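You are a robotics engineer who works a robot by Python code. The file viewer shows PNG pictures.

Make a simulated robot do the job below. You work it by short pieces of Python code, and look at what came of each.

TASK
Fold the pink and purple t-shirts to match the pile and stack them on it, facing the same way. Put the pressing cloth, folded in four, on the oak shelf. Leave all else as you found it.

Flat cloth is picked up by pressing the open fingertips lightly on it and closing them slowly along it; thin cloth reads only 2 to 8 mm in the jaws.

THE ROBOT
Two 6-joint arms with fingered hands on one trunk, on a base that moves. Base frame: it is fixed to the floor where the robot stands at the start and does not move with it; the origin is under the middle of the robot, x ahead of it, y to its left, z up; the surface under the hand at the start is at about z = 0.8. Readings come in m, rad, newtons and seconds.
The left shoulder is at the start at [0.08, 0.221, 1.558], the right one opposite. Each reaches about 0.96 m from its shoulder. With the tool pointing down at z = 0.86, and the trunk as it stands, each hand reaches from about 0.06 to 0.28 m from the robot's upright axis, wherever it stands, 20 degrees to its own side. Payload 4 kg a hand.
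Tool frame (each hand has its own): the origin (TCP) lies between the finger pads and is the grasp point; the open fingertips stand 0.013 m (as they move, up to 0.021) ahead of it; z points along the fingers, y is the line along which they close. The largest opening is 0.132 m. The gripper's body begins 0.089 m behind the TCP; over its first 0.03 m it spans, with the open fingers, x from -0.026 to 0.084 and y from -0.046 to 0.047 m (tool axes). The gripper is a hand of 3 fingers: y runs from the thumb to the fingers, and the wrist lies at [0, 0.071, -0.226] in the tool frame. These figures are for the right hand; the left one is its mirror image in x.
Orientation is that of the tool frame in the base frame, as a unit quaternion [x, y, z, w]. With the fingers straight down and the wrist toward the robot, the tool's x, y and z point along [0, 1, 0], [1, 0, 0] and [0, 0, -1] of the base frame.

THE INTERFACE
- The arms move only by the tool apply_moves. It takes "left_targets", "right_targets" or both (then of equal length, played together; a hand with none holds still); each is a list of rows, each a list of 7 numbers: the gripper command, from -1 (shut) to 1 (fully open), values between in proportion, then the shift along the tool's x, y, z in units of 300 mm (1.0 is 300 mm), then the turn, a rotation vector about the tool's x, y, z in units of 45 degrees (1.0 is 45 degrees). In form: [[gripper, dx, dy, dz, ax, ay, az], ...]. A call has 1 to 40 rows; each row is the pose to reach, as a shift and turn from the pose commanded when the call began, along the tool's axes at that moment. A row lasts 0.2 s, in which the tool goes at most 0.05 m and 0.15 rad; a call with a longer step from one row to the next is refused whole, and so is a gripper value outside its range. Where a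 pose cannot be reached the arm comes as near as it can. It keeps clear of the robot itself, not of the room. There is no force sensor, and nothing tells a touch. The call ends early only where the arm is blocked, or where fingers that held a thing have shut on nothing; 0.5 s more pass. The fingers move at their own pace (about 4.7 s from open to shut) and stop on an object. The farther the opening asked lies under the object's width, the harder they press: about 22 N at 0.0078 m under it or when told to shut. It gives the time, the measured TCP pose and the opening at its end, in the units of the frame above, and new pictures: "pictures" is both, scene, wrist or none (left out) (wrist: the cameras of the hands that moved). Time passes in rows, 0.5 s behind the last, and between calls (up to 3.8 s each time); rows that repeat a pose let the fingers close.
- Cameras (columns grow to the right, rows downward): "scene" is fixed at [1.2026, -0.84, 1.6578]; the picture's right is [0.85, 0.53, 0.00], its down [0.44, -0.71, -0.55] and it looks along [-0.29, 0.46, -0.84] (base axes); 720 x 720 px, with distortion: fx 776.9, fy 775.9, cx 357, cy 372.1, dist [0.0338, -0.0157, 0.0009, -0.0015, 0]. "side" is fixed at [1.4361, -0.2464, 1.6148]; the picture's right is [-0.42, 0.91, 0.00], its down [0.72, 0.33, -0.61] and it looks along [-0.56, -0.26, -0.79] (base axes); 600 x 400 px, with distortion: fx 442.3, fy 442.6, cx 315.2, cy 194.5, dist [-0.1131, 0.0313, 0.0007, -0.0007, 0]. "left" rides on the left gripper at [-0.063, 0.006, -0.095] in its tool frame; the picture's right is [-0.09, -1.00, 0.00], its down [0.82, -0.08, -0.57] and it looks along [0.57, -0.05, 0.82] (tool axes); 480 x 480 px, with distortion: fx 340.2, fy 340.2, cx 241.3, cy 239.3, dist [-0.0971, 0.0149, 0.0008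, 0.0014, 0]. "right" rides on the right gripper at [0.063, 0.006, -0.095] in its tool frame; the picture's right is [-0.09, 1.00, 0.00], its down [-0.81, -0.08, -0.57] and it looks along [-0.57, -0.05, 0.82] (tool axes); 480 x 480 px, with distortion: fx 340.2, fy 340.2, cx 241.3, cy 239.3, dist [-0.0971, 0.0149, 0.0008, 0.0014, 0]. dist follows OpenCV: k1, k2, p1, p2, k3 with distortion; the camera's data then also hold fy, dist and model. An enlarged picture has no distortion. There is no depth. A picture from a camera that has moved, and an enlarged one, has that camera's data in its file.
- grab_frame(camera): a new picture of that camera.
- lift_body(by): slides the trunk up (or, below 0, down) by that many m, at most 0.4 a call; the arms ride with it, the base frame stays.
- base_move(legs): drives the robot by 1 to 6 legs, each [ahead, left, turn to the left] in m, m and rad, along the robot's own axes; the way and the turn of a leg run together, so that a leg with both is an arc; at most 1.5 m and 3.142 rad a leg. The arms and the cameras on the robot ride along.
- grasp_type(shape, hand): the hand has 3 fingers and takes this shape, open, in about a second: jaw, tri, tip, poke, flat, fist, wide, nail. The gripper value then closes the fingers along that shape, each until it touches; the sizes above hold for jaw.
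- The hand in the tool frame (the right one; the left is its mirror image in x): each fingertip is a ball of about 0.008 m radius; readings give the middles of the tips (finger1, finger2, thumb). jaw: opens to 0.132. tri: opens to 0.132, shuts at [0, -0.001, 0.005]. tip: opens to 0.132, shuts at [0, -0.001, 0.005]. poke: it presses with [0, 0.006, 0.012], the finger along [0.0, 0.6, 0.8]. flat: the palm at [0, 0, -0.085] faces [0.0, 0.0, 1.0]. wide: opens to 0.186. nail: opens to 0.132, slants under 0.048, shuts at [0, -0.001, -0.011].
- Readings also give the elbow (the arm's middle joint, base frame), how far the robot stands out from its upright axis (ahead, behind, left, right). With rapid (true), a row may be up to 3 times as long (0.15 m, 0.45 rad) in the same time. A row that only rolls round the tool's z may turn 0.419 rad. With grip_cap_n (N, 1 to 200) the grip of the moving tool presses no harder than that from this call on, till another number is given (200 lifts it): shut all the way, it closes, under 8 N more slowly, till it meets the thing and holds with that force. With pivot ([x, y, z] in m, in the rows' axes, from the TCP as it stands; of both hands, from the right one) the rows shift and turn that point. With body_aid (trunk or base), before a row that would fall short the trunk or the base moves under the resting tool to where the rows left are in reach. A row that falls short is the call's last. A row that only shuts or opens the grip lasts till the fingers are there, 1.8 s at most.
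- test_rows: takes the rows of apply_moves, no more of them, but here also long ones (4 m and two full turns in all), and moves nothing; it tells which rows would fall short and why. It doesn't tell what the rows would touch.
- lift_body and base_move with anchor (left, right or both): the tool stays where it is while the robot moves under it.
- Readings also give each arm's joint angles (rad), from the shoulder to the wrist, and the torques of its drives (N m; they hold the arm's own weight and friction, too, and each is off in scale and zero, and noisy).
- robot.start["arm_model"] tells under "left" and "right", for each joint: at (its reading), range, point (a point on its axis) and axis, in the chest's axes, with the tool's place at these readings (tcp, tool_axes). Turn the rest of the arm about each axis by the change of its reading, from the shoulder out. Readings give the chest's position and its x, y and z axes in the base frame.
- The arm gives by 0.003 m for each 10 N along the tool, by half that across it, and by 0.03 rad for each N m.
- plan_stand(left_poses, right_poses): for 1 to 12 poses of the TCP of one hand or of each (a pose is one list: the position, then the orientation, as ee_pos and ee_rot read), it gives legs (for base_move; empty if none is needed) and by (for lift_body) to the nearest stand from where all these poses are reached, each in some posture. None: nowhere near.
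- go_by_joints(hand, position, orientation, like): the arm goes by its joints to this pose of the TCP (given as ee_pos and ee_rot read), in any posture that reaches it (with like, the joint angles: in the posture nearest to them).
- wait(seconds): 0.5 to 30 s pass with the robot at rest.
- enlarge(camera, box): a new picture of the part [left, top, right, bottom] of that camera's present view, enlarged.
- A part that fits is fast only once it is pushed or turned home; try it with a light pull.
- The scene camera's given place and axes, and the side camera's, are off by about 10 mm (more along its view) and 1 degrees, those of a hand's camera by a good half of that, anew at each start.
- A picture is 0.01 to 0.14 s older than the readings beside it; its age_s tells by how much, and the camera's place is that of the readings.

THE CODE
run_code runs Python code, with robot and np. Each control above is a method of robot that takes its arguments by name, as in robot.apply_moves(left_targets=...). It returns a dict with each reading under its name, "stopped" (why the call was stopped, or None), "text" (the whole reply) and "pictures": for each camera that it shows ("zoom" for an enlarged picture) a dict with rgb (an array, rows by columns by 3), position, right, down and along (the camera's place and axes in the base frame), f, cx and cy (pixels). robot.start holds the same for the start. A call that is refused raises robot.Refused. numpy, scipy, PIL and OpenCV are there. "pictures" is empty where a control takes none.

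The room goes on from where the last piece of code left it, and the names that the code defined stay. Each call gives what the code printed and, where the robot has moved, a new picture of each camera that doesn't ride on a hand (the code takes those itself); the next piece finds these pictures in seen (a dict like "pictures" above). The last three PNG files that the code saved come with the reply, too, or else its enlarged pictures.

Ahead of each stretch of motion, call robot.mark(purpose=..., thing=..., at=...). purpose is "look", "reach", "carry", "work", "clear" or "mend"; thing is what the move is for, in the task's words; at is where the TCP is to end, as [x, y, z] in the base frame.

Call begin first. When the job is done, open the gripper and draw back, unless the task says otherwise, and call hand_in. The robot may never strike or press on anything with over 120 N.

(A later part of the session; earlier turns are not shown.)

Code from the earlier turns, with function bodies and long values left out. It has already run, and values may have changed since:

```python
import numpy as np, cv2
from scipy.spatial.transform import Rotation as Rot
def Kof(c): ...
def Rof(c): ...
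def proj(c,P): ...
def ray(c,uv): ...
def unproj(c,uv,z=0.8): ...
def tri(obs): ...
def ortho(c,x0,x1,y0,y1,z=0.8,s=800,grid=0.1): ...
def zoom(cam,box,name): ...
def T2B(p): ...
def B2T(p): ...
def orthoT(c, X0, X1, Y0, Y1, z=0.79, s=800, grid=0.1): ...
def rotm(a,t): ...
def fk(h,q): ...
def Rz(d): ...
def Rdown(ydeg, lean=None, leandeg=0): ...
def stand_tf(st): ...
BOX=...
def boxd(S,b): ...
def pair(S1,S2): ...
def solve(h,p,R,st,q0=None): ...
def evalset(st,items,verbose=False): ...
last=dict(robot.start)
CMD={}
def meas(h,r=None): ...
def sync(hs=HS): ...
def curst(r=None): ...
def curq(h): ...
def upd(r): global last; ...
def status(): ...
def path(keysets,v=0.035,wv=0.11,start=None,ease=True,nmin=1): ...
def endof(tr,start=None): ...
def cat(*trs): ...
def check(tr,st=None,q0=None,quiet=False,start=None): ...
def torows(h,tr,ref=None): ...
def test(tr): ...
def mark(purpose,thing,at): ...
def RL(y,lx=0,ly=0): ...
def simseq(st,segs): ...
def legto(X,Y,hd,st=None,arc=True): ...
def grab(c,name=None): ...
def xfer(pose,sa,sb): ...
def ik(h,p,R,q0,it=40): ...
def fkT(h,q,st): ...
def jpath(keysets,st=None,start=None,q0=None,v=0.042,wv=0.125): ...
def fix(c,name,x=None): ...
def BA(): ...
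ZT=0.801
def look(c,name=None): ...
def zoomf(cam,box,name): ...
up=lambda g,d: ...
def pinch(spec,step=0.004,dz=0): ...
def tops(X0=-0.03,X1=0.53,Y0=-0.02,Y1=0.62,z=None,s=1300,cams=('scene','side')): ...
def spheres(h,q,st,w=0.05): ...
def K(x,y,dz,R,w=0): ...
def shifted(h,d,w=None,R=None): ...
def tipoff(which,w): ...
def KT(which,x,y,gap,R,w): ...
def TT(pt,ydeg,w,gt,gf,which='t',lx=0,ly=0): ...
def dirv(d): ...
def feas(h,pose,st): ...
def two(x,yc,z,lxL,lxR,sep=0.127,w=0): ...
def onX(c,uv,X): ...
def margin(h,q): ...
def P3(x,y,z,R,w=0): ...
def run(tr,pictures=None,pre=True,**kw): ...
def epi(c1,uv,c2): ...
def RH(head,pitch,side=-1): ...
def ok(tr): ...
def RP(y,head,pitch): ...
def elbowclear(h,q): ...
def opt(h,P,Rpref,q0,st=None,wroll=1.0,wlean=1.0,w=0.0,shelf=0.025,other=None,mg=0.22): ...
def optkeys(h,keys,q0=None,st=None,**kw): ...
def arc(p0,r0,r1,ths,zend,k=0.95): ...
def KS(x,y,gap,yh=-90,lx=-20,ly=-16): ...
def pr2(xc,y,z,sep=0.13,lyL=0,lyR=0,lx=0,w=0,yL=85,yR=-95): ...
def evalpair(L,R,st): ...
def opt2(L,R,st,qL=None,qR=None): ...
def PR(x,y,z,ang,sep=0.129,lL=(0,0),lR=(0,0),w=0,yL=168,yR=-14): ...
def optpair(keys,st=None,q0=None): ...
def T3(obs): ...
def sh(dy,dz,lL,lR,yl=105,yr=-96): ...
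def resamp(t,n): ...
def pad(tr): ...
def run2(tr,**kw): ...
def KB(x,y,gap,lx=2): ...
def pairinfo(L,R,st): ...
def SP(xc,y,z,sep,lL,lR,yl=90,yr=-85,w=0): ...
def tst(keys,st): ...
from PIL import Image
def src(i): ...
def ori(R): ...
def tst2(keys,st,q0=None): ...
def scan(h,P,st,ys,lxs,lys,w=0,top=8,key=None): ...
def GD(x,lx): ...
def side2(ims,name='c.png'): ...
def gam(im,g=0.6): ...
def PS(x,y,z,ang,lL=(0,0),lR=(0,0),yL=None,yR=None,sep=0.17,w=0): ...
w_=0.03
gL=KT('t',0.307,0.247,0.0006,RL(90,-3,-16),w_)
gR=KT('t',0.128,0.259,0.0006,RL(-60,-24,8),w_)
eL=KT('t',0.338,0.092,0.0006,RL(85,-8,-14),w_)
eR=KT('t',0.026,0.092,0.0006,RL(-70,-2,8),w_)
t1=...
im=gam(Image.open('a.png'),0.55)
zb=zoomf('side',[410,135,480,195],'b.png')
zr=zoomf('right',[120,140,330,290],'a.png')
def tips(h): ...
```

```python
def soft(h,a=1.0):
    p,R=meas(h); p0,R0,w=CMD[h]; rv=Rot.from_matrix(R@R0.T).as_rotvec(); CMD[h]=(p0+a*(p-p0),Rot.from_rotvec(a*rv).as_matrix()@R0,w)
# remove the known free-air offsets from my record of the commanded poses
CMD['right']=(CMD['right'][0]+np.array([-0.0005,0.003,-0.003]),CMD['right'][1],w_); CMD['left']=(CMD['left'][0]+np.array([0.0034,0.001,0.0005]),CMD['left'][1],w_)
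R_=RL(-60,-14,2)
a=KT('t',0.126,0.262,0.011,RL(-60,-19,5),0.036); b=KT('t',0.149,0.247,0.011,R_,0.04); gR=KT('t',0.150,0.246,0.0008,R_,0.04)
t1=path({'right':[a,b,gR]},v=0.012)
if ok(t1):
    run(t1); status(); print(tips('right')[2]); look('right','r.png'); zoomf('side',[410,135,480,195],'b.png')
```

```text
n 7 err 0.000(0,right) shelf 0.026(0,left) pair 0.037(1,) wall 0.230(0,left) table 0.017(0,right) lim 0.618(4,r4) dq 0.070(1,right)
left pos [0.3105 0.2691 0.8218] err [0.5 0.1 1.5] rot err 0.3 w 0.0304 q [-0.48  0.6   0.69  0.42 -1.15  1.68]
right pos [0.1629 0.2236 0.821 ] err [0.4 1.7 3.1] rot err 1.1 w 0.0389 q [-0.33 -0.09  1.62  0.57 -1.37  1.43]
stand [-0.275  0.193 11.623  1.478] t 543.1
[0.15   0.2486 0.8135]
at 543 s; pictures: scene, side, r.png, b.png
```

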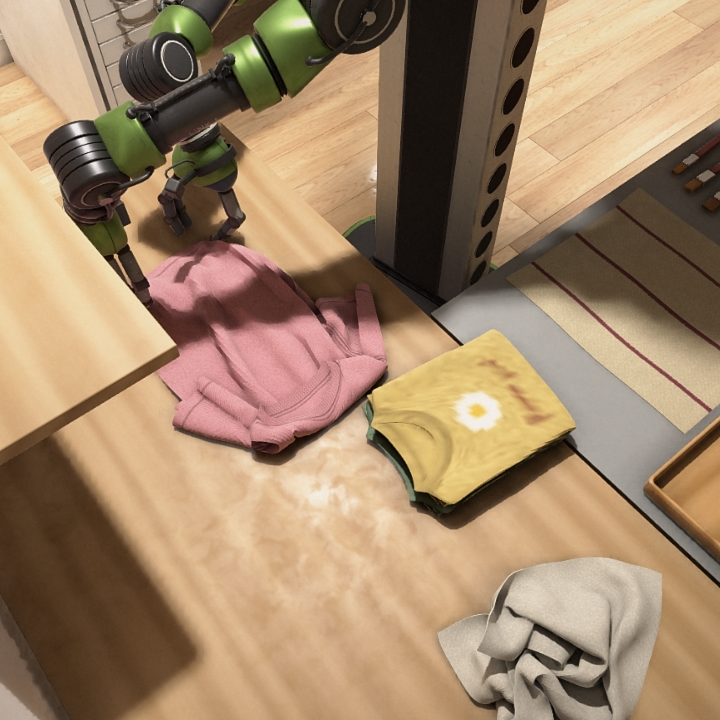

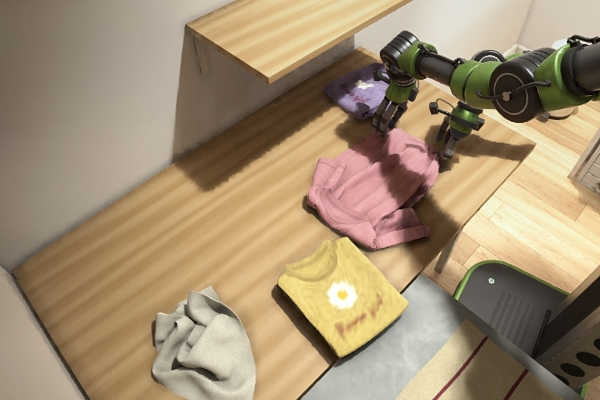

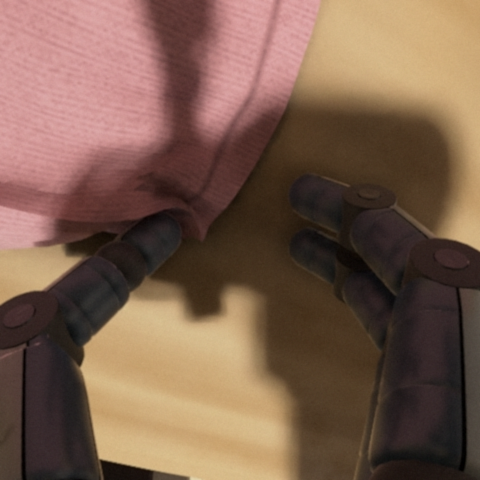

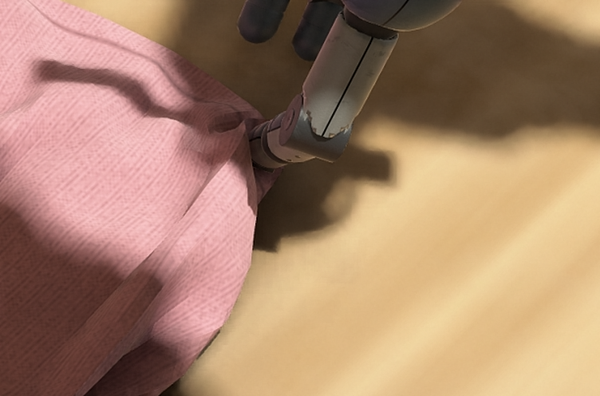

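```python
m1L=KT('t',0.325,0.19,0.0006,RL(88,-12,-12),0.03); m1R=KT('t',0.088,0.19,0.0018,RL(-64,-9,2),0.04)
t1=path({'left':[m1L],'right':[m1R]},v=0.018)
if ok(t1):
    mark('work','pink t-shirt, spread the hem',(0.03,0.09,0.815)); run(t1); status(); print(tips('right')[2],tips('left')[2]); look('right','r.png'); look('left','l.png'); zoomf('side',[350,95,480,225],'b.png')
```

```text
n 7 err 0.000(0,right) shelf 0.029(0,left) pair 0.043(0,) wall 0.232(0,left) table 0.019(0,left) lim 0.579(6,r4) dq 0.037(2,right)
left pos [0.3247 0.2114 0.8205] err [ 0.2 -0.2  2.2] rot err 0.5 w 0.0302 q [-0.56  0.58  0.7   0.48 -0.99  1.62]
right pos [0.1022 0.1664 0.8197] err [2.7 1.4 2.2] rot err 1.4 w 0.0389 q [-0.22 -0.27  1.78  0.62 -1.43  1.42]
stand [-0.275  0.193 11.623  1.478] t 545.1
[0.0902 0.1931 0.8121] [0.3253 0.1892 0.8115]
at 545 s; pictures: scene, side, r.png, l.png, b.png
```

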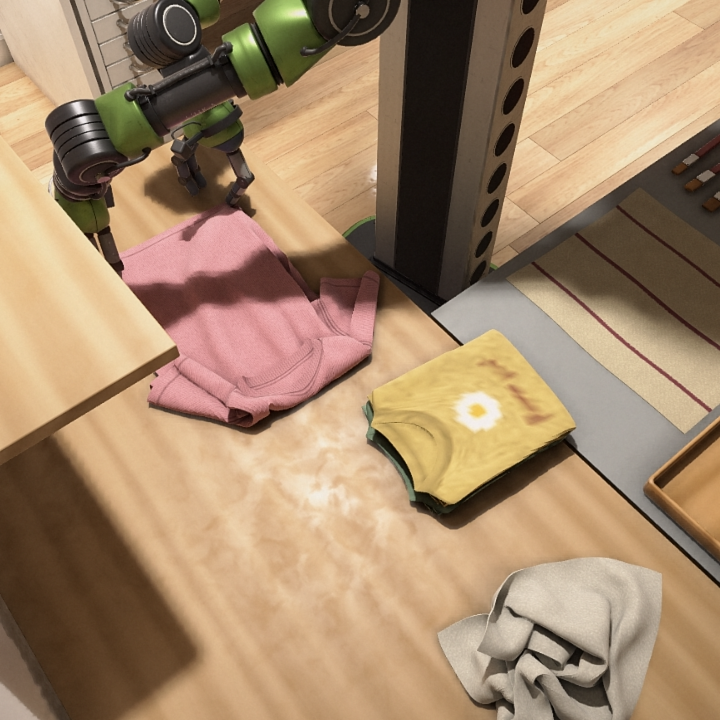

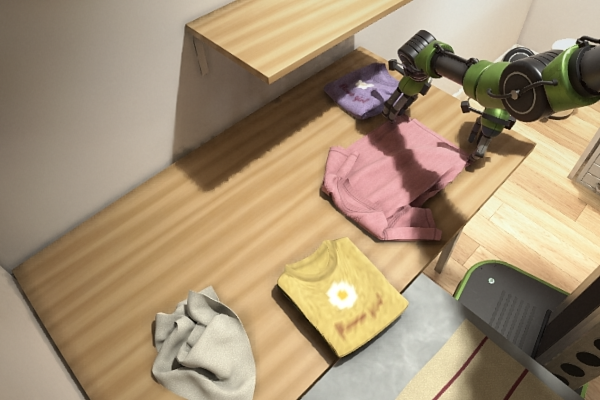

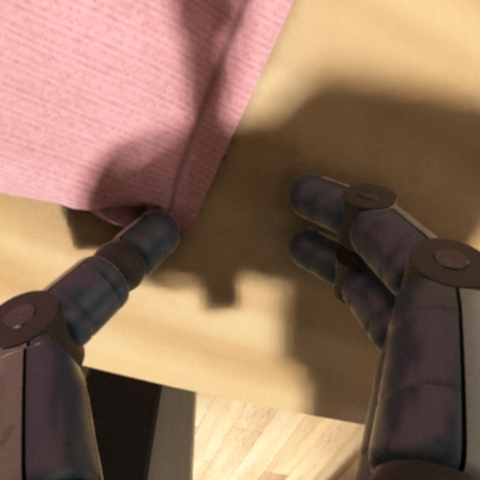

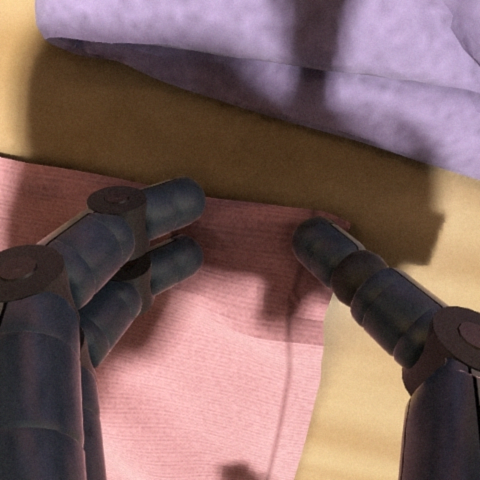

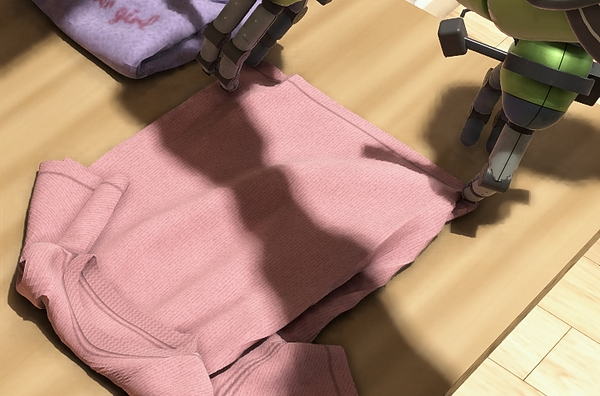

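```python
m2L=KT('t',0.333,0.088,0.0008,RL(84,-18,-6),0.03); m2R=KT('t',0.099,0.088,0.0022,RL(-66,-4,2),0.04)
t1=path({'left':[m2L],'right':[m2R]},v=0.022)
if ok(t1):
    run(t1); status(); print(tips('right')[2],tips('left')[2]); r=look('right','r.png'); zb=zoomf('side',[370,85,500,215],'b.png'); tops(-0.04,0.44,0.02,0.60,ZT+0.008,1300,cams=('scene',))
```

```text
n 7 err 0.006(6,left) shelf 0.048(0,left) pair 0.058(6,) wall 0.235(0,left) table 0.020(0,left) lim 0.177(6,l2) dq 0.228(4,left)
left hand would fall short: row 6, 7 (row 6: the arm is stretched; short by 0.006 m and 0.0 rad; the last pose is in reach with the trunk moved by -0.1 m; with body_aid the robot looks for a place from which the rows are in reach)
left fingertips at the last pose, as now bent (base frame): [[0.455, -0.426, 0.82], [0.465, -0.406, 0.812], [0.418, -0.396, 0.811]]
right fingertips at the last pose, as
at 545 s; pictures: scene, side
```

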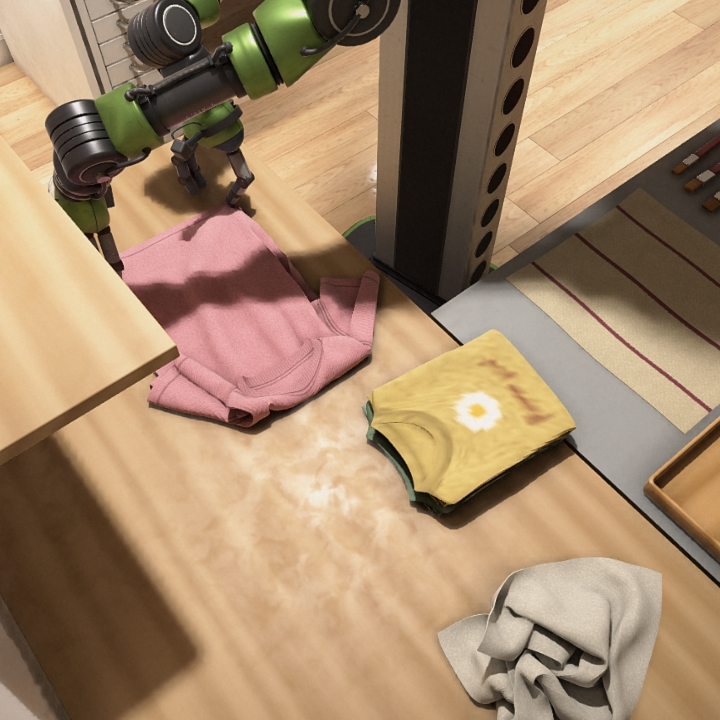

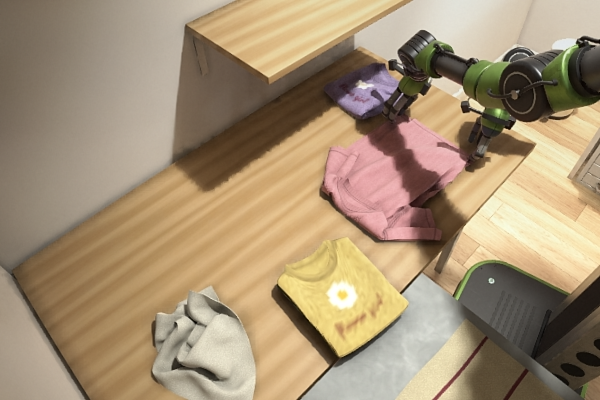

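```python
m2L=TT((0.332,0.09),104,0.03,0.0008,0.004,'t',lx=-18); m2R=KT('t',0.098,0.09,0.0022,RL(-66,-4,2),0.04)
t1=path({'left':[m2L],'right':[m2R]},v=0.022)
if ok(t1):
    run(t1); status(); print(tips('right')[2],tips('left')[2]); r=look('right','r.png'); zb=zoomf('side',[370,85,500,215],'b.png'); tops(-0.04,0.44,0.02,0.60,ZT+0.008,1300,cams=('scene',))
```

```text
n 7 err 0.004(6,left) shelf 0.049(0,left) pair 0.058(6,) wall 0.235(0,left) table 0.020(0,left) lim 0.177(5,l2) dq 0.147(5,left)
left hand would fall short: row 7 (row 7: the arm is stretched; short by 0.005 m and 0.017 rad; the last pose is in reach with the trunk moved by -0.1 m; with body_aid the robot looks for a place from which the rows are in reach)
left fingertips at the last pose, as now bent (base frame): [[0.464, -0.412, 0.821], [0.468, -0.39, 0.814], [0.42, -0.396, 0.811]]
right fingertips at the last pose, as n
at 545 s; pictures: scene, side
```

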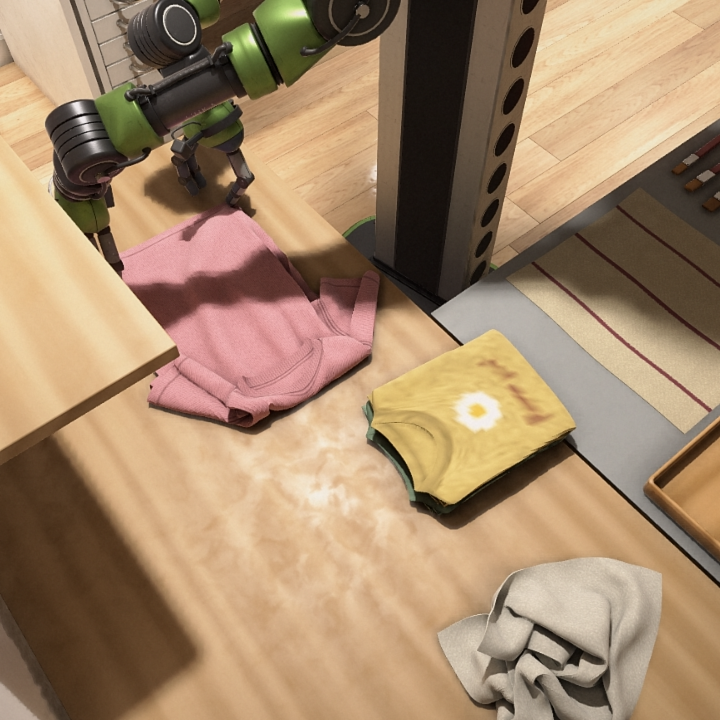

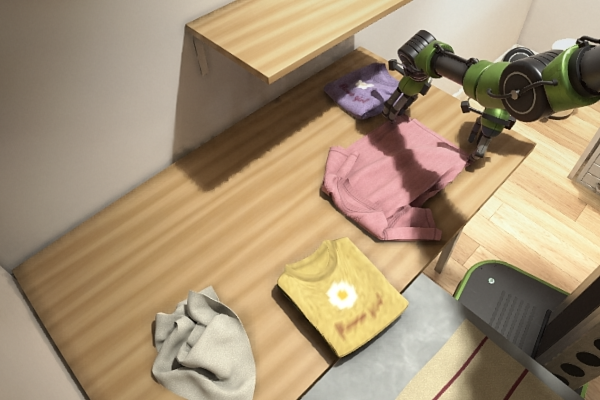

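```python
best=None
for lx in (-20,-24,-28,-32):
    g=TT((0.331,0.095),95,0.03,0.0008,0.002,'t',lx=lx); f=feas('left',g,curst()); print(lx,f)
    if best is None and f[0]!='X' and float(f[:4])>0.3: best=g
m2L=best; m2R=KT('t',0.097,0.095,0.0022,RL(-66,-4,2),0.04)
t1=path({'left':[m2L],'right':[m2R]},v=0.022)
if ok(t1):
    run(t1); status(); print(tips('right')[2],tips('left')[2]); r=look('right','r.png'); zb=zoomf('side',[370,85,500,215],'b.png'); tops(-0.04,0.44,0.02,0.60,ZT+0.008,1300,cams=('scene',))
```

```text
-20 0.42/2
-24 0.52/2
-28 0.58/2
-32 0.62/2
n 7 err 0.000(6,right) shelf 0.049(0,left) pair 0.055(6,) wall 0.235(0,left) table 0.020(0,left) lim 0.323(6,r4) dq 0.074(4,left)
left pos [0.3287 0.1173 0.8187] err [1.  0.2 2.1] rot err 0.4 w 0.0307 q [-0.71  0.67  0.5   0.52 -0.65  1.69]
right pos [0.1097 0.0708 0.8176] err [1.7 1.2 0.7] rot err 1.3 w 0.0395 q [ 0.14 -0.26  1.77  0.63 -1.69  1.2 ]
stand [-0.275  0.193 11.623  1.478] t 547.3
[0.0975 0.0971 0.8127] [0.3325 0.0924 0.8116]
at 547 s; pictures: scene, side, r.png, b.png, a.png
```

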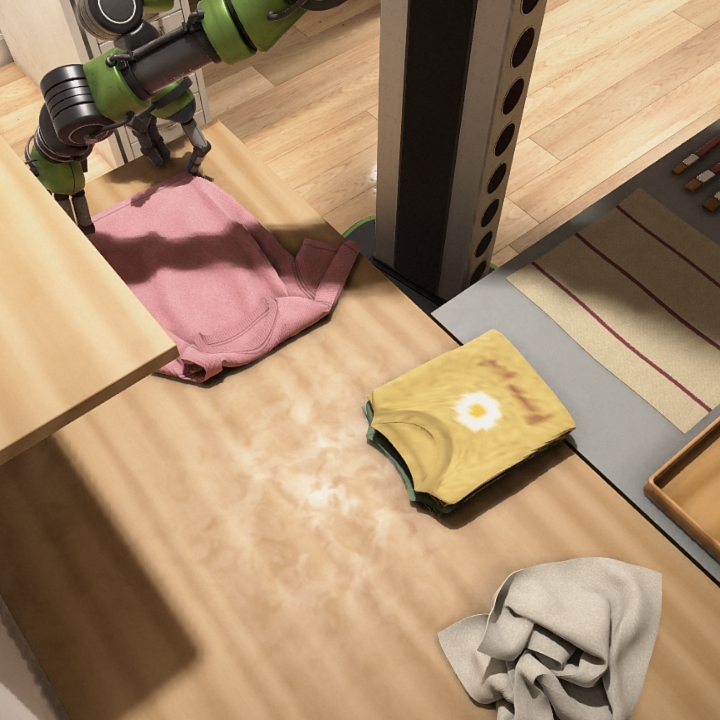

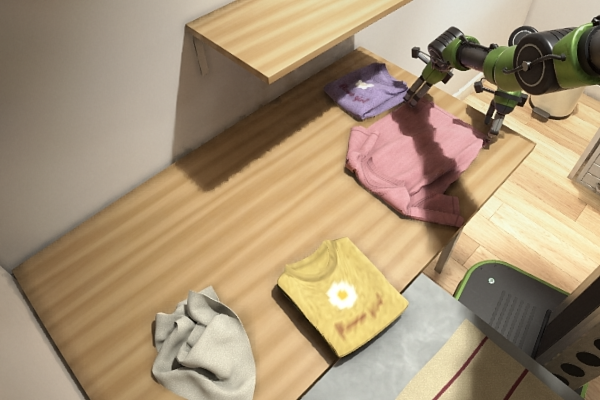

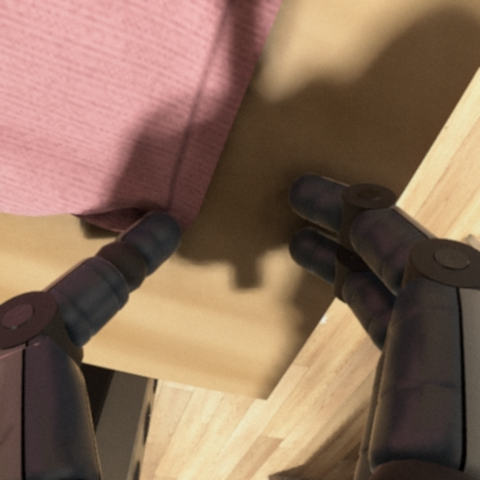

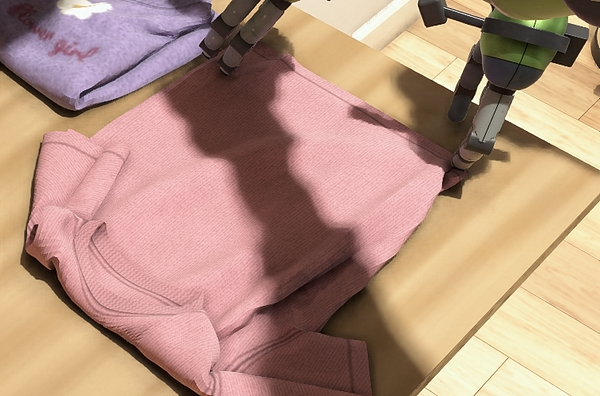

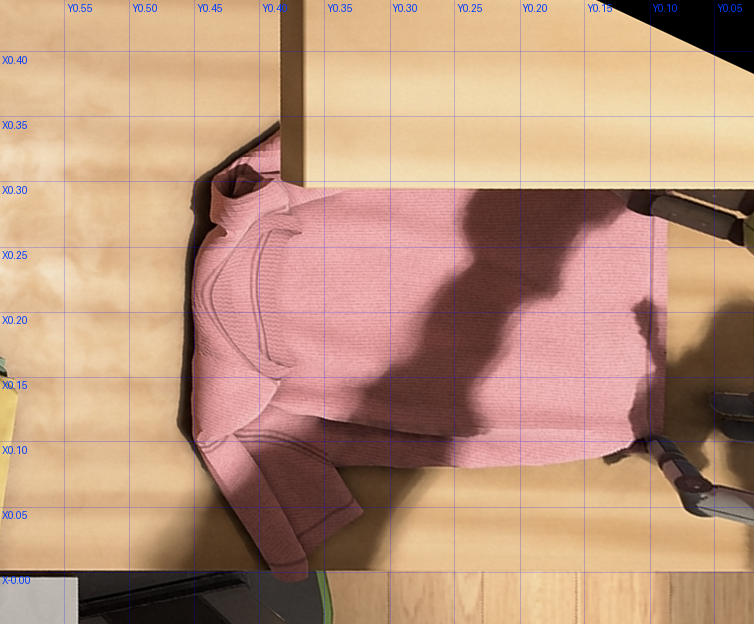

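```python
R_=RL(-66,-6,2)
a=KT('t',0.095,0.097,0.022,RL(-66,-4,2),0.04); b=KT('t',0.088,0.135,0.03,R_,0.04)
t1=path({'right':[a,b]},v=0.018)
if ok(t1):
    run(t1); status(); r=look('right','r.png'); zb=zoomf('side',[440,120,510,190],'b.png'); za=zoomf('scene',[150,150,290,290],'a.png')
    gam(orthoT(r,0.02,0.18,0.06,0.26,z=0.805,s=3000,grid=0.02),0.8).save('r.png')
```

```text
n 6 err 0.000(5,right) shelf 0.078(0,left) pair 0.051(5,) wall 0.245(0,left) table 0.025(0,left) lim 0.287(1,r4) dq 0.058(4,right)
left pos [0.3289 0.1162 0.8188] err [ 1.2 -0.9  2.2] rot err 0.3 w 0.0309 q [-0.71  0.67  0.5   0.52 -0.65  1.69]
right pos [0.0999 0.1091 0.8435] err [ 1.1 -0.5 -1.6] rot err 0.7 w 0.0395 q [-0.02 -0.3   1.88  0.63 -1.63  1.35]
stand [-0.275  0.193 11.623  1.478] t 549.1
at 549 s; pictures: scene, side, b.png, a.png, r.png
```

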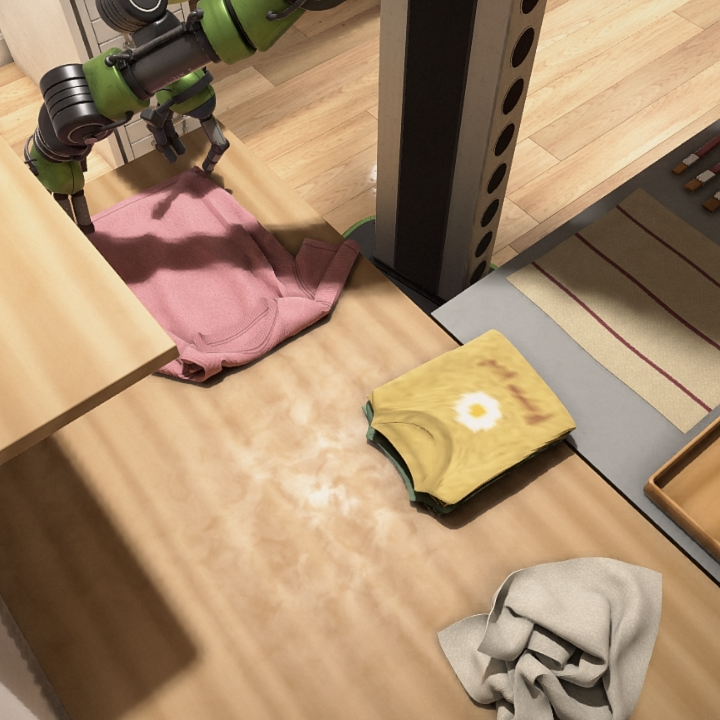

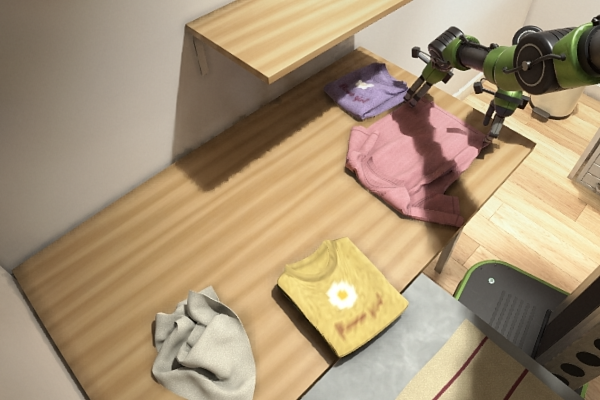

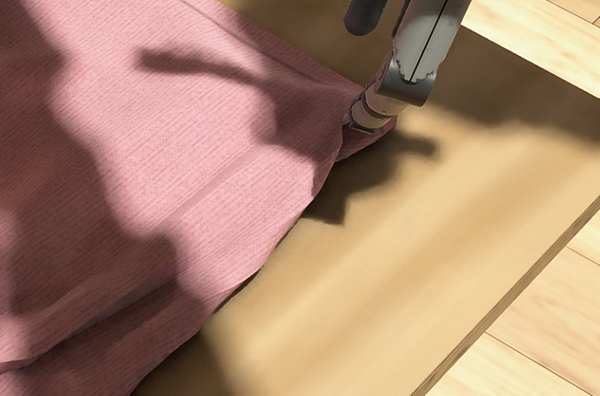

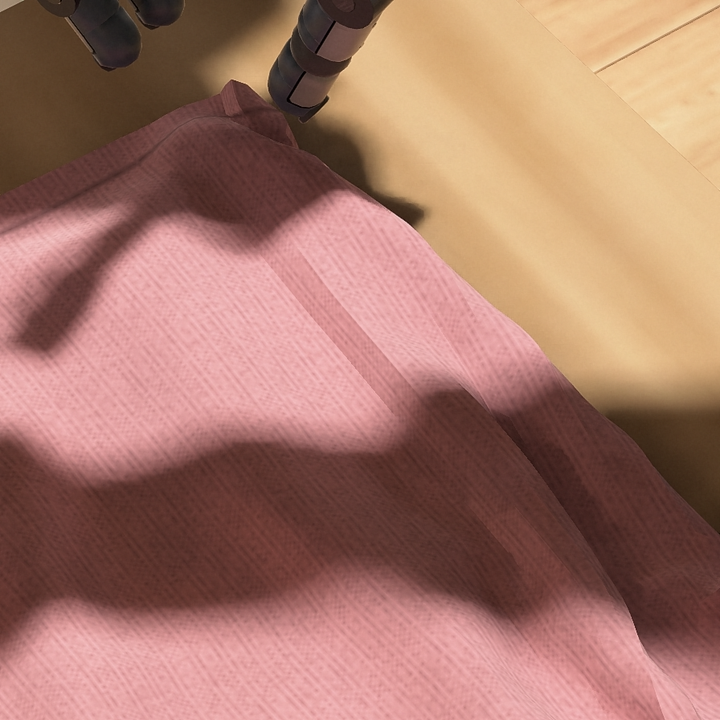

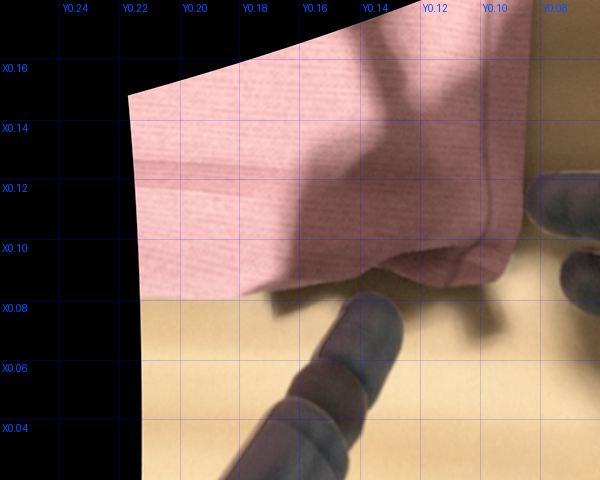

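```python
zr=zoomf('right',[130,110,330,260],'a.png'); gam(Image.open('a.png'),0.55).save('a.png'); l=look('left','l.png'); zb=zoomf('side',[400,160,480,230],'b.png'); gam(Image.open('b.png'),0.7).save('b.png')
```

```text
at 549 s; pictures: a.png, l.png, b.png
```

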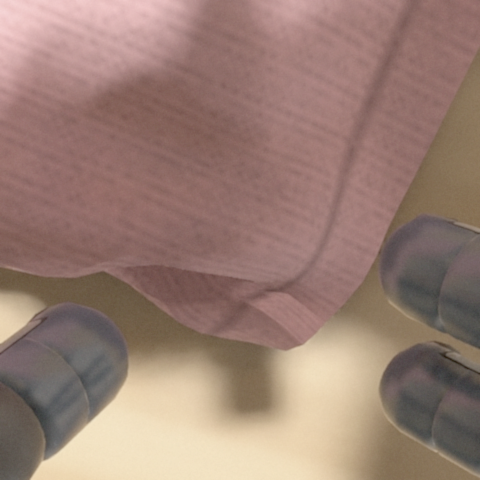

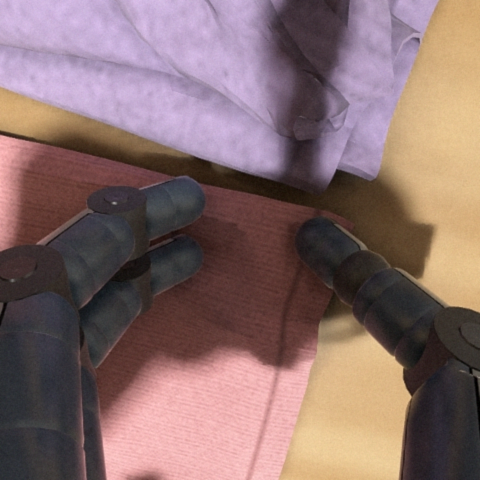

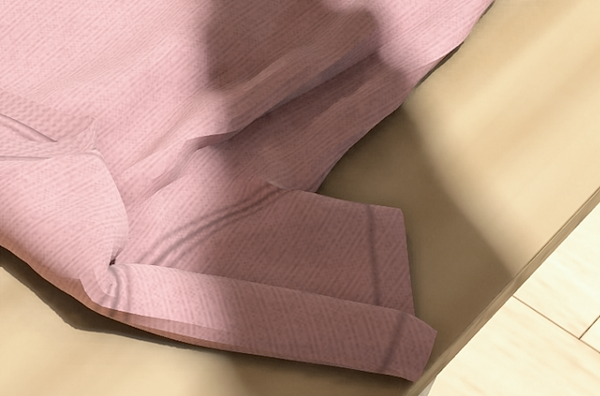

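```python
CMD['right']=(CMD['right'][0]+np.array([0.001,0,-0.0012]),CMD['right'][1],CMD['right'][2])
st=curst()
for y in (-10,-25):
    for ly in (0,-10,-20):
        g=TT((0.112,0.122),y,0.032,0.001,0.003,'f',ly=ly)
        print(y,ly,pairinfo(CMD['left'],g,st),pairinfo(CMD['left'],(g[0]+np.array([0.025,0,0.07]),g[1],0),st),pairinfo(CMD['left'],(g[0]+np.array([0.045,0,0.015]),g[1],0),st))
```

```text
-10 0 None None None
-10 -10 (21, 12, 14, np.float64(0.04), 81) None None
-10 -20 (59, 13, 14, np.float64(0.1), 81) None (34, 13, 14, np.float64(0.03), 81)
-25 0 (-9, 12, 14, np.float64(0.06), 81) None (-37, 13, 14, np.float64(0.0), 81)
-25 -10 (26, 12, 14, np.float64(0.15), 81) None (0, 13, 14, np.float64(0.09), 81)
-25 -20 (62, 12, 14, np.float64(0.24), 81) (24, 12, 17, np.float64(0.05), 81) (36, 13, 14, np.float64(0.17), 81)
at 549 s; pictures: none, as the robot has not moved
```

```python
for y in (170,150):
    for lx,ly in ((0,0),(10,-10),(20,-10)):
        g=TT((0.112,0.122),y,0.032,0.003,0.001,'t'); R_=RL(y,lx,ly)
        print(y,lx,ly,pairinfo(CMD['left'],g,st),pairinfo(CMD['left'],P3(0.12,0.122,0.88,R_),st),pairinfo(CMD['left'],P3(0.135,0.122,0.828,R_),st))
for y in (170,130,90,-10,-50,-90):
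    o=[]
    for P,R_ in (((0.31,0.29,0.825),RL(y,-8,-5)),((0.37,0.38,0.88),RL(y,-32,-12)),((0.43,0.42,0.83),RL(y,-35,-15))):
        k,q,d=opt('right',P,R_,solve('right',np.array(P),R_,st)[0],st); o.append((ori(k[1]),int(d),round(q[5],1)))
    print('R',y,o)
for y in (165,130,90):
    o=[]
    for P,R_ in (((0.015,0.365,0.815),RL(y,0,0)),((-0.04,0.40,0.89),RL(y,0,0)),((-0.075,0.42,0.85),RL(y,0,0))):
        k,q,d=opt('left',P,R_,solve('left',np.array(P),R_,st)[0],st); o.append((ori(k[1]),int(d),round(q[5],1)))
    print('L',y,o)
```

```text
170 0 0 (51, 10, 14, np.float64(0.42), 81) (6, 10, 14, np.float64(0.42), 81) (15, 11, 14, np.float64(0.42), 81)
170 10 -10 (51, 10, 14, np.float64(0.42), 81) (15, 12, 15, np.float64(0.42), 81) (17, 12, 14, np.float64(0.42), 81)
170 20 -10 (51, 10, 14, np.float64(0.42), 81) (1, 12, 15, np.float64(0.41), 81) (-4, 12, 14, np.float64(0.41), 81)
150 0 0 (28, 10, 14, np.float64(0.42), 81) (-17, 10, 14, np.float64(0.42), 81) (-4, 11, 14, np.float64(0.42), 81)
150 10 -10 (28, 10, 14, np.float64(0.42), 81) (-3, 11, 14, np.float64(0.42), 81) (-6, 12, 14, np.float64(0.42), 81)
150 20 -10 (28, 10, 14, np.float64(0.42), 81) (-16, 11, 14, np.float64(0.42), 81) (-28, 12, 14, np.float64(0.42), 81)
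opt miss right [0.43 0.42 0.83] 0.015
R 170 [((170, -8, -5), 0, np.float64(-2.0)), ((165, -32, -13), 0, np.float64(-1.3)), ((168, -23, -34), 21, np.float64(-0.3))]
opt miss right [0.43 0.42 0.83] 0.015
R 130 [((130, -8, -5), 0, np.float64(-1.3)), ((127, -32, -13), 0, np.float64(-0.9)), ((143, -30, -44), 26, np.float64(-0.3))]
opt miss right [0.43 0.42 0.83] 0.015
R 90 [((90, -8, -5), 0, np.float64(-0.8)), ((93, -32, -13), 0, np.float64(-0.4)), ((117, -45, -53), 30, np.float64(-0.2))]
opt miss right [0.43 0.42 0.83] 0.015
R -10 [((-13, -20, -6), 11, np.float64(0.6)), ((-18, -39, -14), 6, np.float64(0.7)), ((-34, -60, -35), 23, np.float64(0.2))]
opt miss right [0.43 0.42 0.83] 0.015
R -50 [((-51, -11, -6), 3, np.float64(1.1)), ((-54, -33, -13), 0, np.float64(1.0)), ((-63, -52, -18), 15, np.float64(0.3))]
opt miss right [0.43 0.42 0.83] 0.015
R -90 [((-90, -8, -5), 0, np.float64(1.7)), ((-87, -32, -13), 0, np.float64(1.5)), ((-86, -41, -11), 8, np.float64(0.3))]
L 165 [((161, -1, 4), 6, np.float64(2.8)), ((164, 0, 1), 1, np.float64(2.8)), ((165, 0, 0), 0, np.float64(2.6))]
L 130 [((130, 0, 0), 0, np.float64(2.1)), ((130, 0, 0), 0, np.float64(2.0)), ((130, 0, 0), 0, np.float64(1.7))]
L 90 [((90, 0, 0), 0, np.float64(1.5)), ((90, 0, 0), 0, np.float64(1.5)), ((90, 0, 0), 0, np.float64(1.2))]
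at 549 s; pictures: none, as the robot has not moved
```

```python
gR=TT((0.113,0.119),-32,0.034,0.0012,0.0028,'f',lx=-10,ly=-16)
print(ori(gR[1]),pairinfo(CMD['left'],gR,st))
t1=path({'right':[(gR[0]+np.array([-0.002,-0.003,0.025]),gR[1],0.034),gR]},v=0.02)
if ok(t1):
    mark('mend','pink t-shirt, near side folded under',tuple(gR[0])); run(t1); status()
    run(pinch({'right':0.7}),grip_cap_n=18); status(); look('right','r.png')
```

```text
(-32, -16, -13) (69, 12, 14, np.float64(0.31), 81)
n 10 err 0.000(9,right) shelf 0.077(0,left) pair 0.052(0,) wall 0.245(0,left) table 0.022(9,right) lim 0.251(7,r4) dq 0.109(6,right)
left pos [0.3285 0.1165 0.8185] err [ 0.8 -0.6  1.9] rot err 0.2 w 0.0311 q [-0.71  0.67  0.49  0.52 -0.65  1.69]
right pos [0.0902 0.131  0.8183] err [-0.4 -0.1  1.2] rot err 0.7 w 0.0344 q [-0.01 -0.34  1.8   0.6  -1.71  0.63]
stand [-0.275  0.193 11.623  1.478] t 551.7
left pos [0.3286 0.1163 0.8186] err [ 0.9 -0.8  2. ] rot err 0.2 w 0.0307 q [-0.71  0.67  0.5   0.52 -0.65  1.69]
right pos [0.0992 0.1254 0.8175] err [-0.2 -0.2  0.4] rot err 0.7 w 0.0048 q [ 0.02 -0.32  1.79  0.6  -1.73  0.61]
stand [-0.275  0.193 11.623  1.478] t 554.0
at 554 s; pictures: scene, side, r.png
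```

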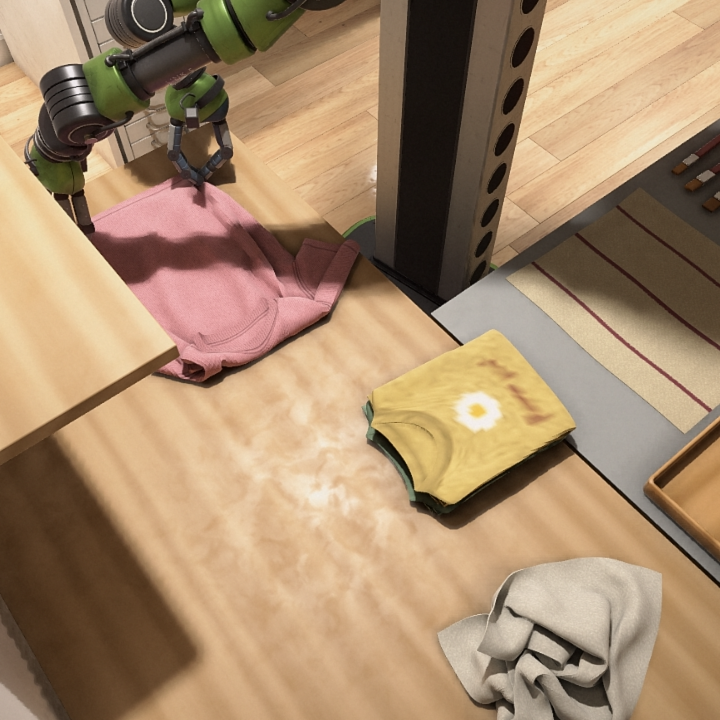

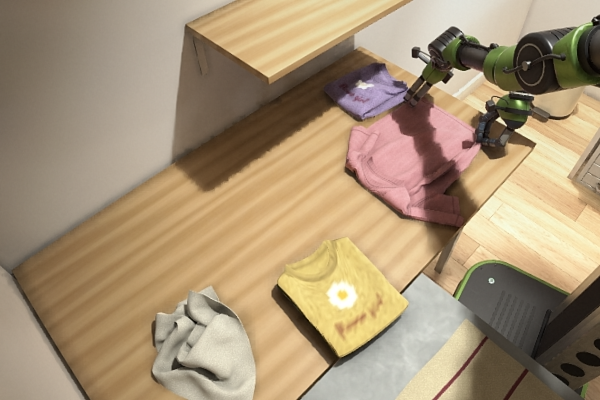

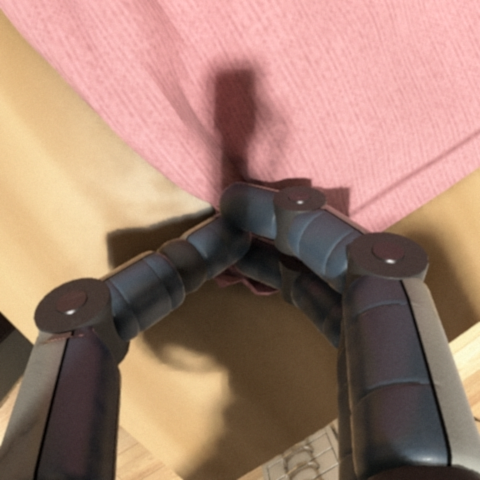

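```python
ks=optkeys('right',[P3(0.105,0.125,0.85,RL(-36,-14,-16)),P3(0.124,0.125,0.89,RL(-42,-12,-18))],other=spheres('left',curq('left'),st,0.03))
t1=path({'right':ks},v=0.02)
if ok(t1):
    run(t1); status(); look('right','r.png'); zb=zoomf('side',[430,100,520,190],'b.png'); za=zoomf('scene',[140,120,290,270],'a.png')
```

```text
right dev [2, 7] q [ 0.15 -0.33  1.96  0.79 -1.79  0.8 ]
n 6 err 0.000(0,right) shelf 0.077(0,left) pair 0.025(5,) wall 0.244(0,left) table 0.026(0,left) lim 0.217(3,r4) dq 0.055(2,right)
left pos [0.3286 0.1163 0.8185] err [ 0.9 -0.8  1.9] rot err 0.3 w 0.0309 q [-0.71  0.67  0.5   0.52 -0.65  1.69]
right pos [0.124  0.1244 0.8908] err [ 0.  -0.6  0.8] rot err 0.7 w 0.0002 q [ 0.15 -0.33  1.96  0.8  -1.79  0.78]
stand [-0.275  0.193 11.623  1.478] t 555.8
at 556 s; pictures: scene, side, r.png, b.png, a.png
```

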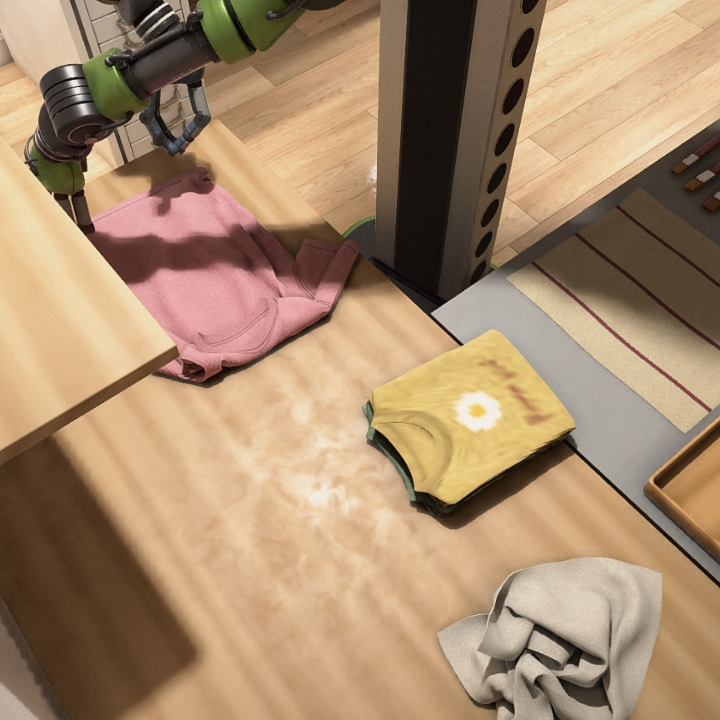

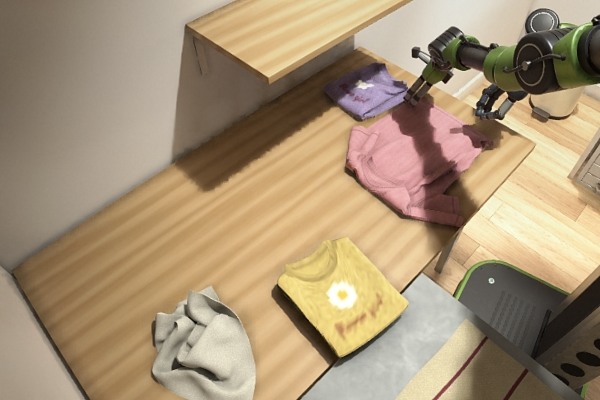

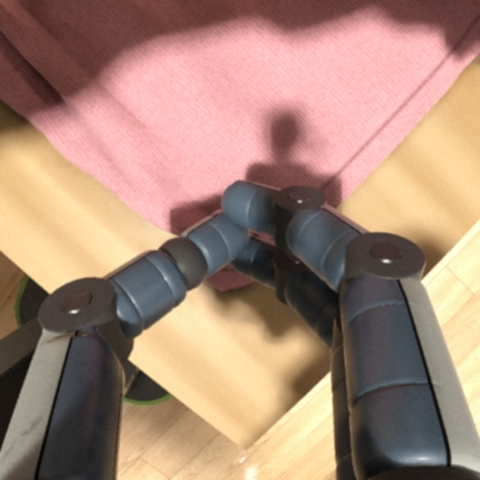

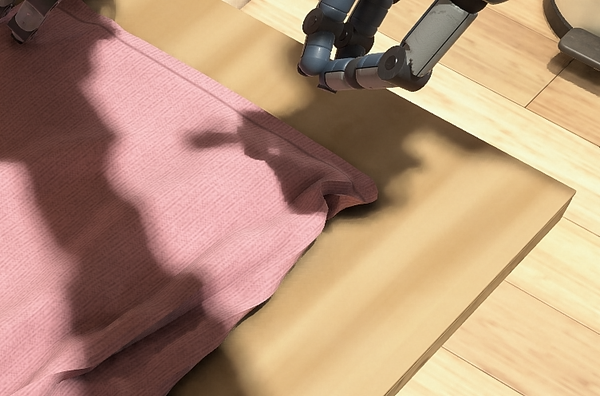

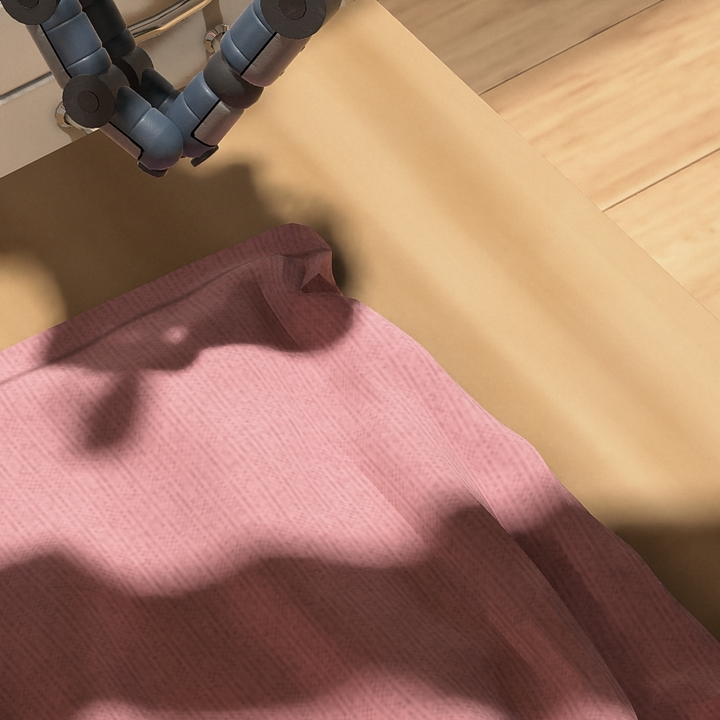

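```python
gR=TT((0.130,0.122),175,0.05,0.003,0.001,'t')
hov=(gR[0]+np.array([-0.012,-0.012,0.045]),RL(175,-2,-6),0.05)
tr=jpath({'right':[P3(0.06,0.09,0.885,RL(20,-20,-22),0.02),P3(0.06,0.085,0.875,RL(100,-8,-20),0.04),hov]},wv=0.14,v=0.045)
P=np.array([t[0] for t in tr['right']]); print(P.min(0).round(3),P.max(0).round(3)); q,res=check(tr)
tr2=jpath({'right':[hov]},wv=0.14,v=0.045)
P=np.array([t[0] for t in tr2['right']]); print(P.min(0).round(3),P.max(0).round(3)); q,res=check(tr2)
```

```text
[0.051 0.073 0.86 ] [0.122 0.123 0.89 ]
n 30 err 0.000(29,right) shelf 0.077(0,left) pair 0.027(0,) wall 0.244(0,left) table 0.026(0,left) lim 0.096(8,r4) dq 0.127(4,right)
[0.079 0.113 0.86 ] [0.161 0.192 0.906]
n 31 err 0.000(0,right) shelf 0.077(0,left) pair 0.024(1,) wall 0.244(0,left) table 0.026(0,left) lim 0.228(0,r4) dq 0.123(2,right)
at 556 s; pictures: none, as the robot has not moved
```

```python
t2=path({'right':[gR]},start=endof(tr2),v=0.018)
q,res=check(cat(tr2,t2))
if res['err']<1e-3 and res['pair']>0.01:
    mark('mend','pink t-shirt, near side folded under',tuple(gR[0])); run2(cat(tr2,t2)); status(); print(tips('right')); look('right','r0.png')
    run(pinch({'right':-0.5}),grip_cap_n=18); status(); look('right','r.png')
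```

```text
n 36 err 0.000(0,right) shelf 0.077(0,left) pair 0.024(1,) wall 0.244(0,left) table 0.026(0,left) lim 0.228(0,r4) dq 0.123(2,right)
left pos [0.3284 0.1162 0.8187] err [ 0.7 -0.8  2.1] rot err 0.3 w 0.0304 q [-0.71  0.67  0.49  0.52 -0.65  1.69]
right pos [0.0968 0.1252 0.8164] err [-0.2  0.3  0.9] rot err 1.0 w 0.0485 q [-0.46 -0.4   1.86 -0.57 -0.95 -2.19]
stand [-0.275  0.193 11.623  1.478] t 565.1
[[0.0631 0.1151 0.8104]
 [0.066  0.1394 0.8103]
 [0.1296 0.1224 0.8129]]
left pos [0.3286 0.1165 0.8187] err [ 0.9 -0.6  2.1] rot err 0.3 w 0.0307 q [-0.71  0.67  0.5   0.52 -0.65  1.69]
right pos [0.1085 0.1249 0.8156] err [0.  1.  0.1] rot err 0.9 w 0.0105 q [-0.42 -0.38  1.84 -0.55 -0.94 -2.23]
stand [-0.275  0.193 11.623  1.478] t 569.3
at 569 s; pictures: scene, side, r0.png, r.png
```

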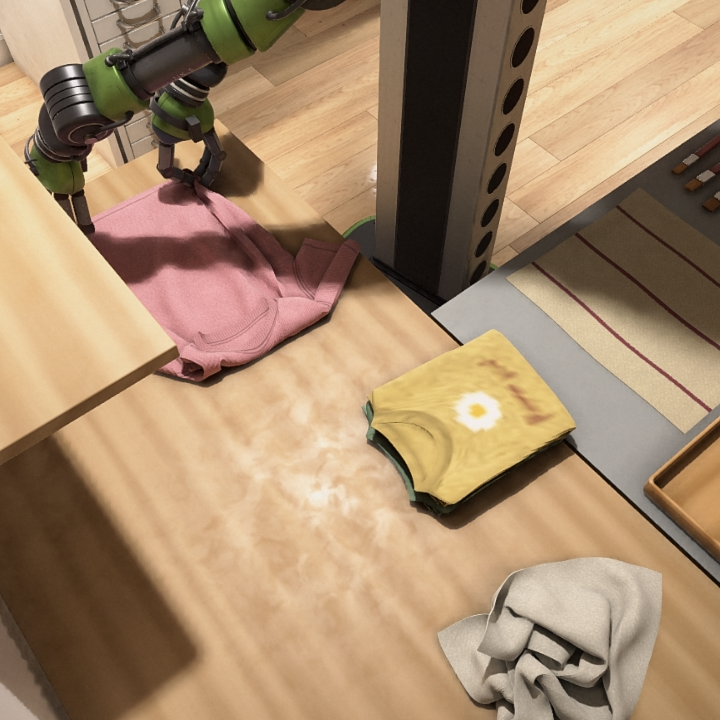

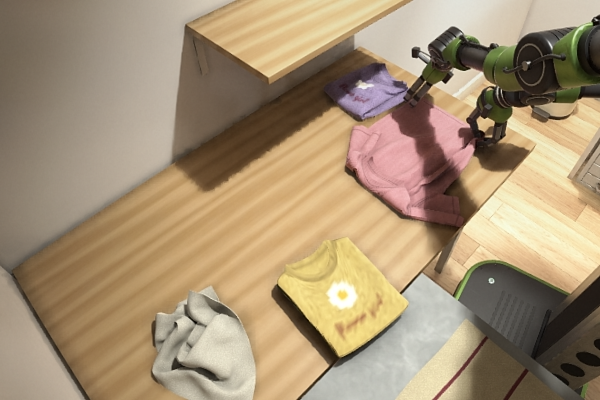

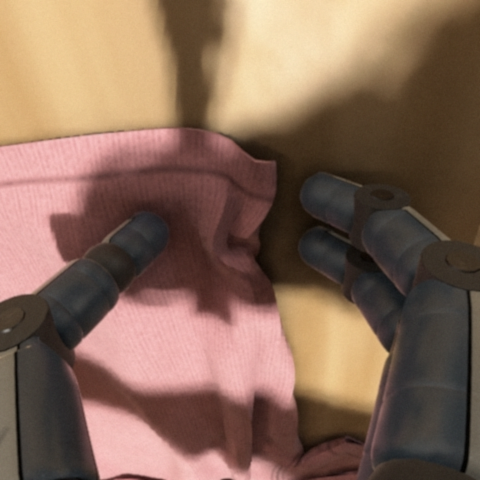

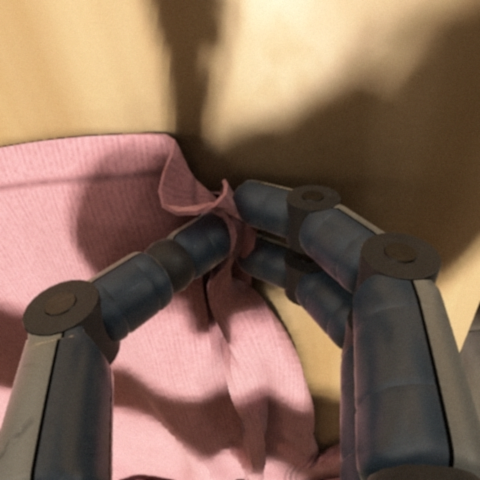

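```python
ks=optkeys('right',[P3(0.112,0.122,0.85,RL(175,2,-6)),P3(0.135,0.12,0.895,RL(175,4,-14))],other=spheres('left',curq('left'),st,0.03))
t1=path({'right':ks},v=0.02)
if ok(t1):
    run(t1); status(); look('right','r.png'); zb=zoomf('side',[430,100,520,190],'b.png'); za=zoomf('scene',[120,110,290,280],'a.png')
```

```text
right dev [0, 2] q [-0.1  -0.38  2.06 -0.04 -1.02 -2.64]
n 7 err 0.000(2,right) shelf 0.077(0,left) pair 0.025(6,) wall 0.244(0,left) table 0.026(0,left) lim 0.362(6,r5) dq 0.108(2,right)
left pos [0.3287 0.1162 0.8185] err [ 1.  -0.9  1.9] rot err 0.2 w 0.0309 q [-0.71  0.67  0.5   0.52 -0.65  1.69]
right pos [0.1347 0.1201 0.895 ] err [-0.3  0.1  0. ] rot err 0.9 w 0.0105 q [-0.1  -0.38  2.06 -0.02 -1.01 -2.66]
stand [-0.275  0.193 11.623  1.478] t 571.4
at 572 s; pictures: scene, side, r.png, b.png, a.png
```

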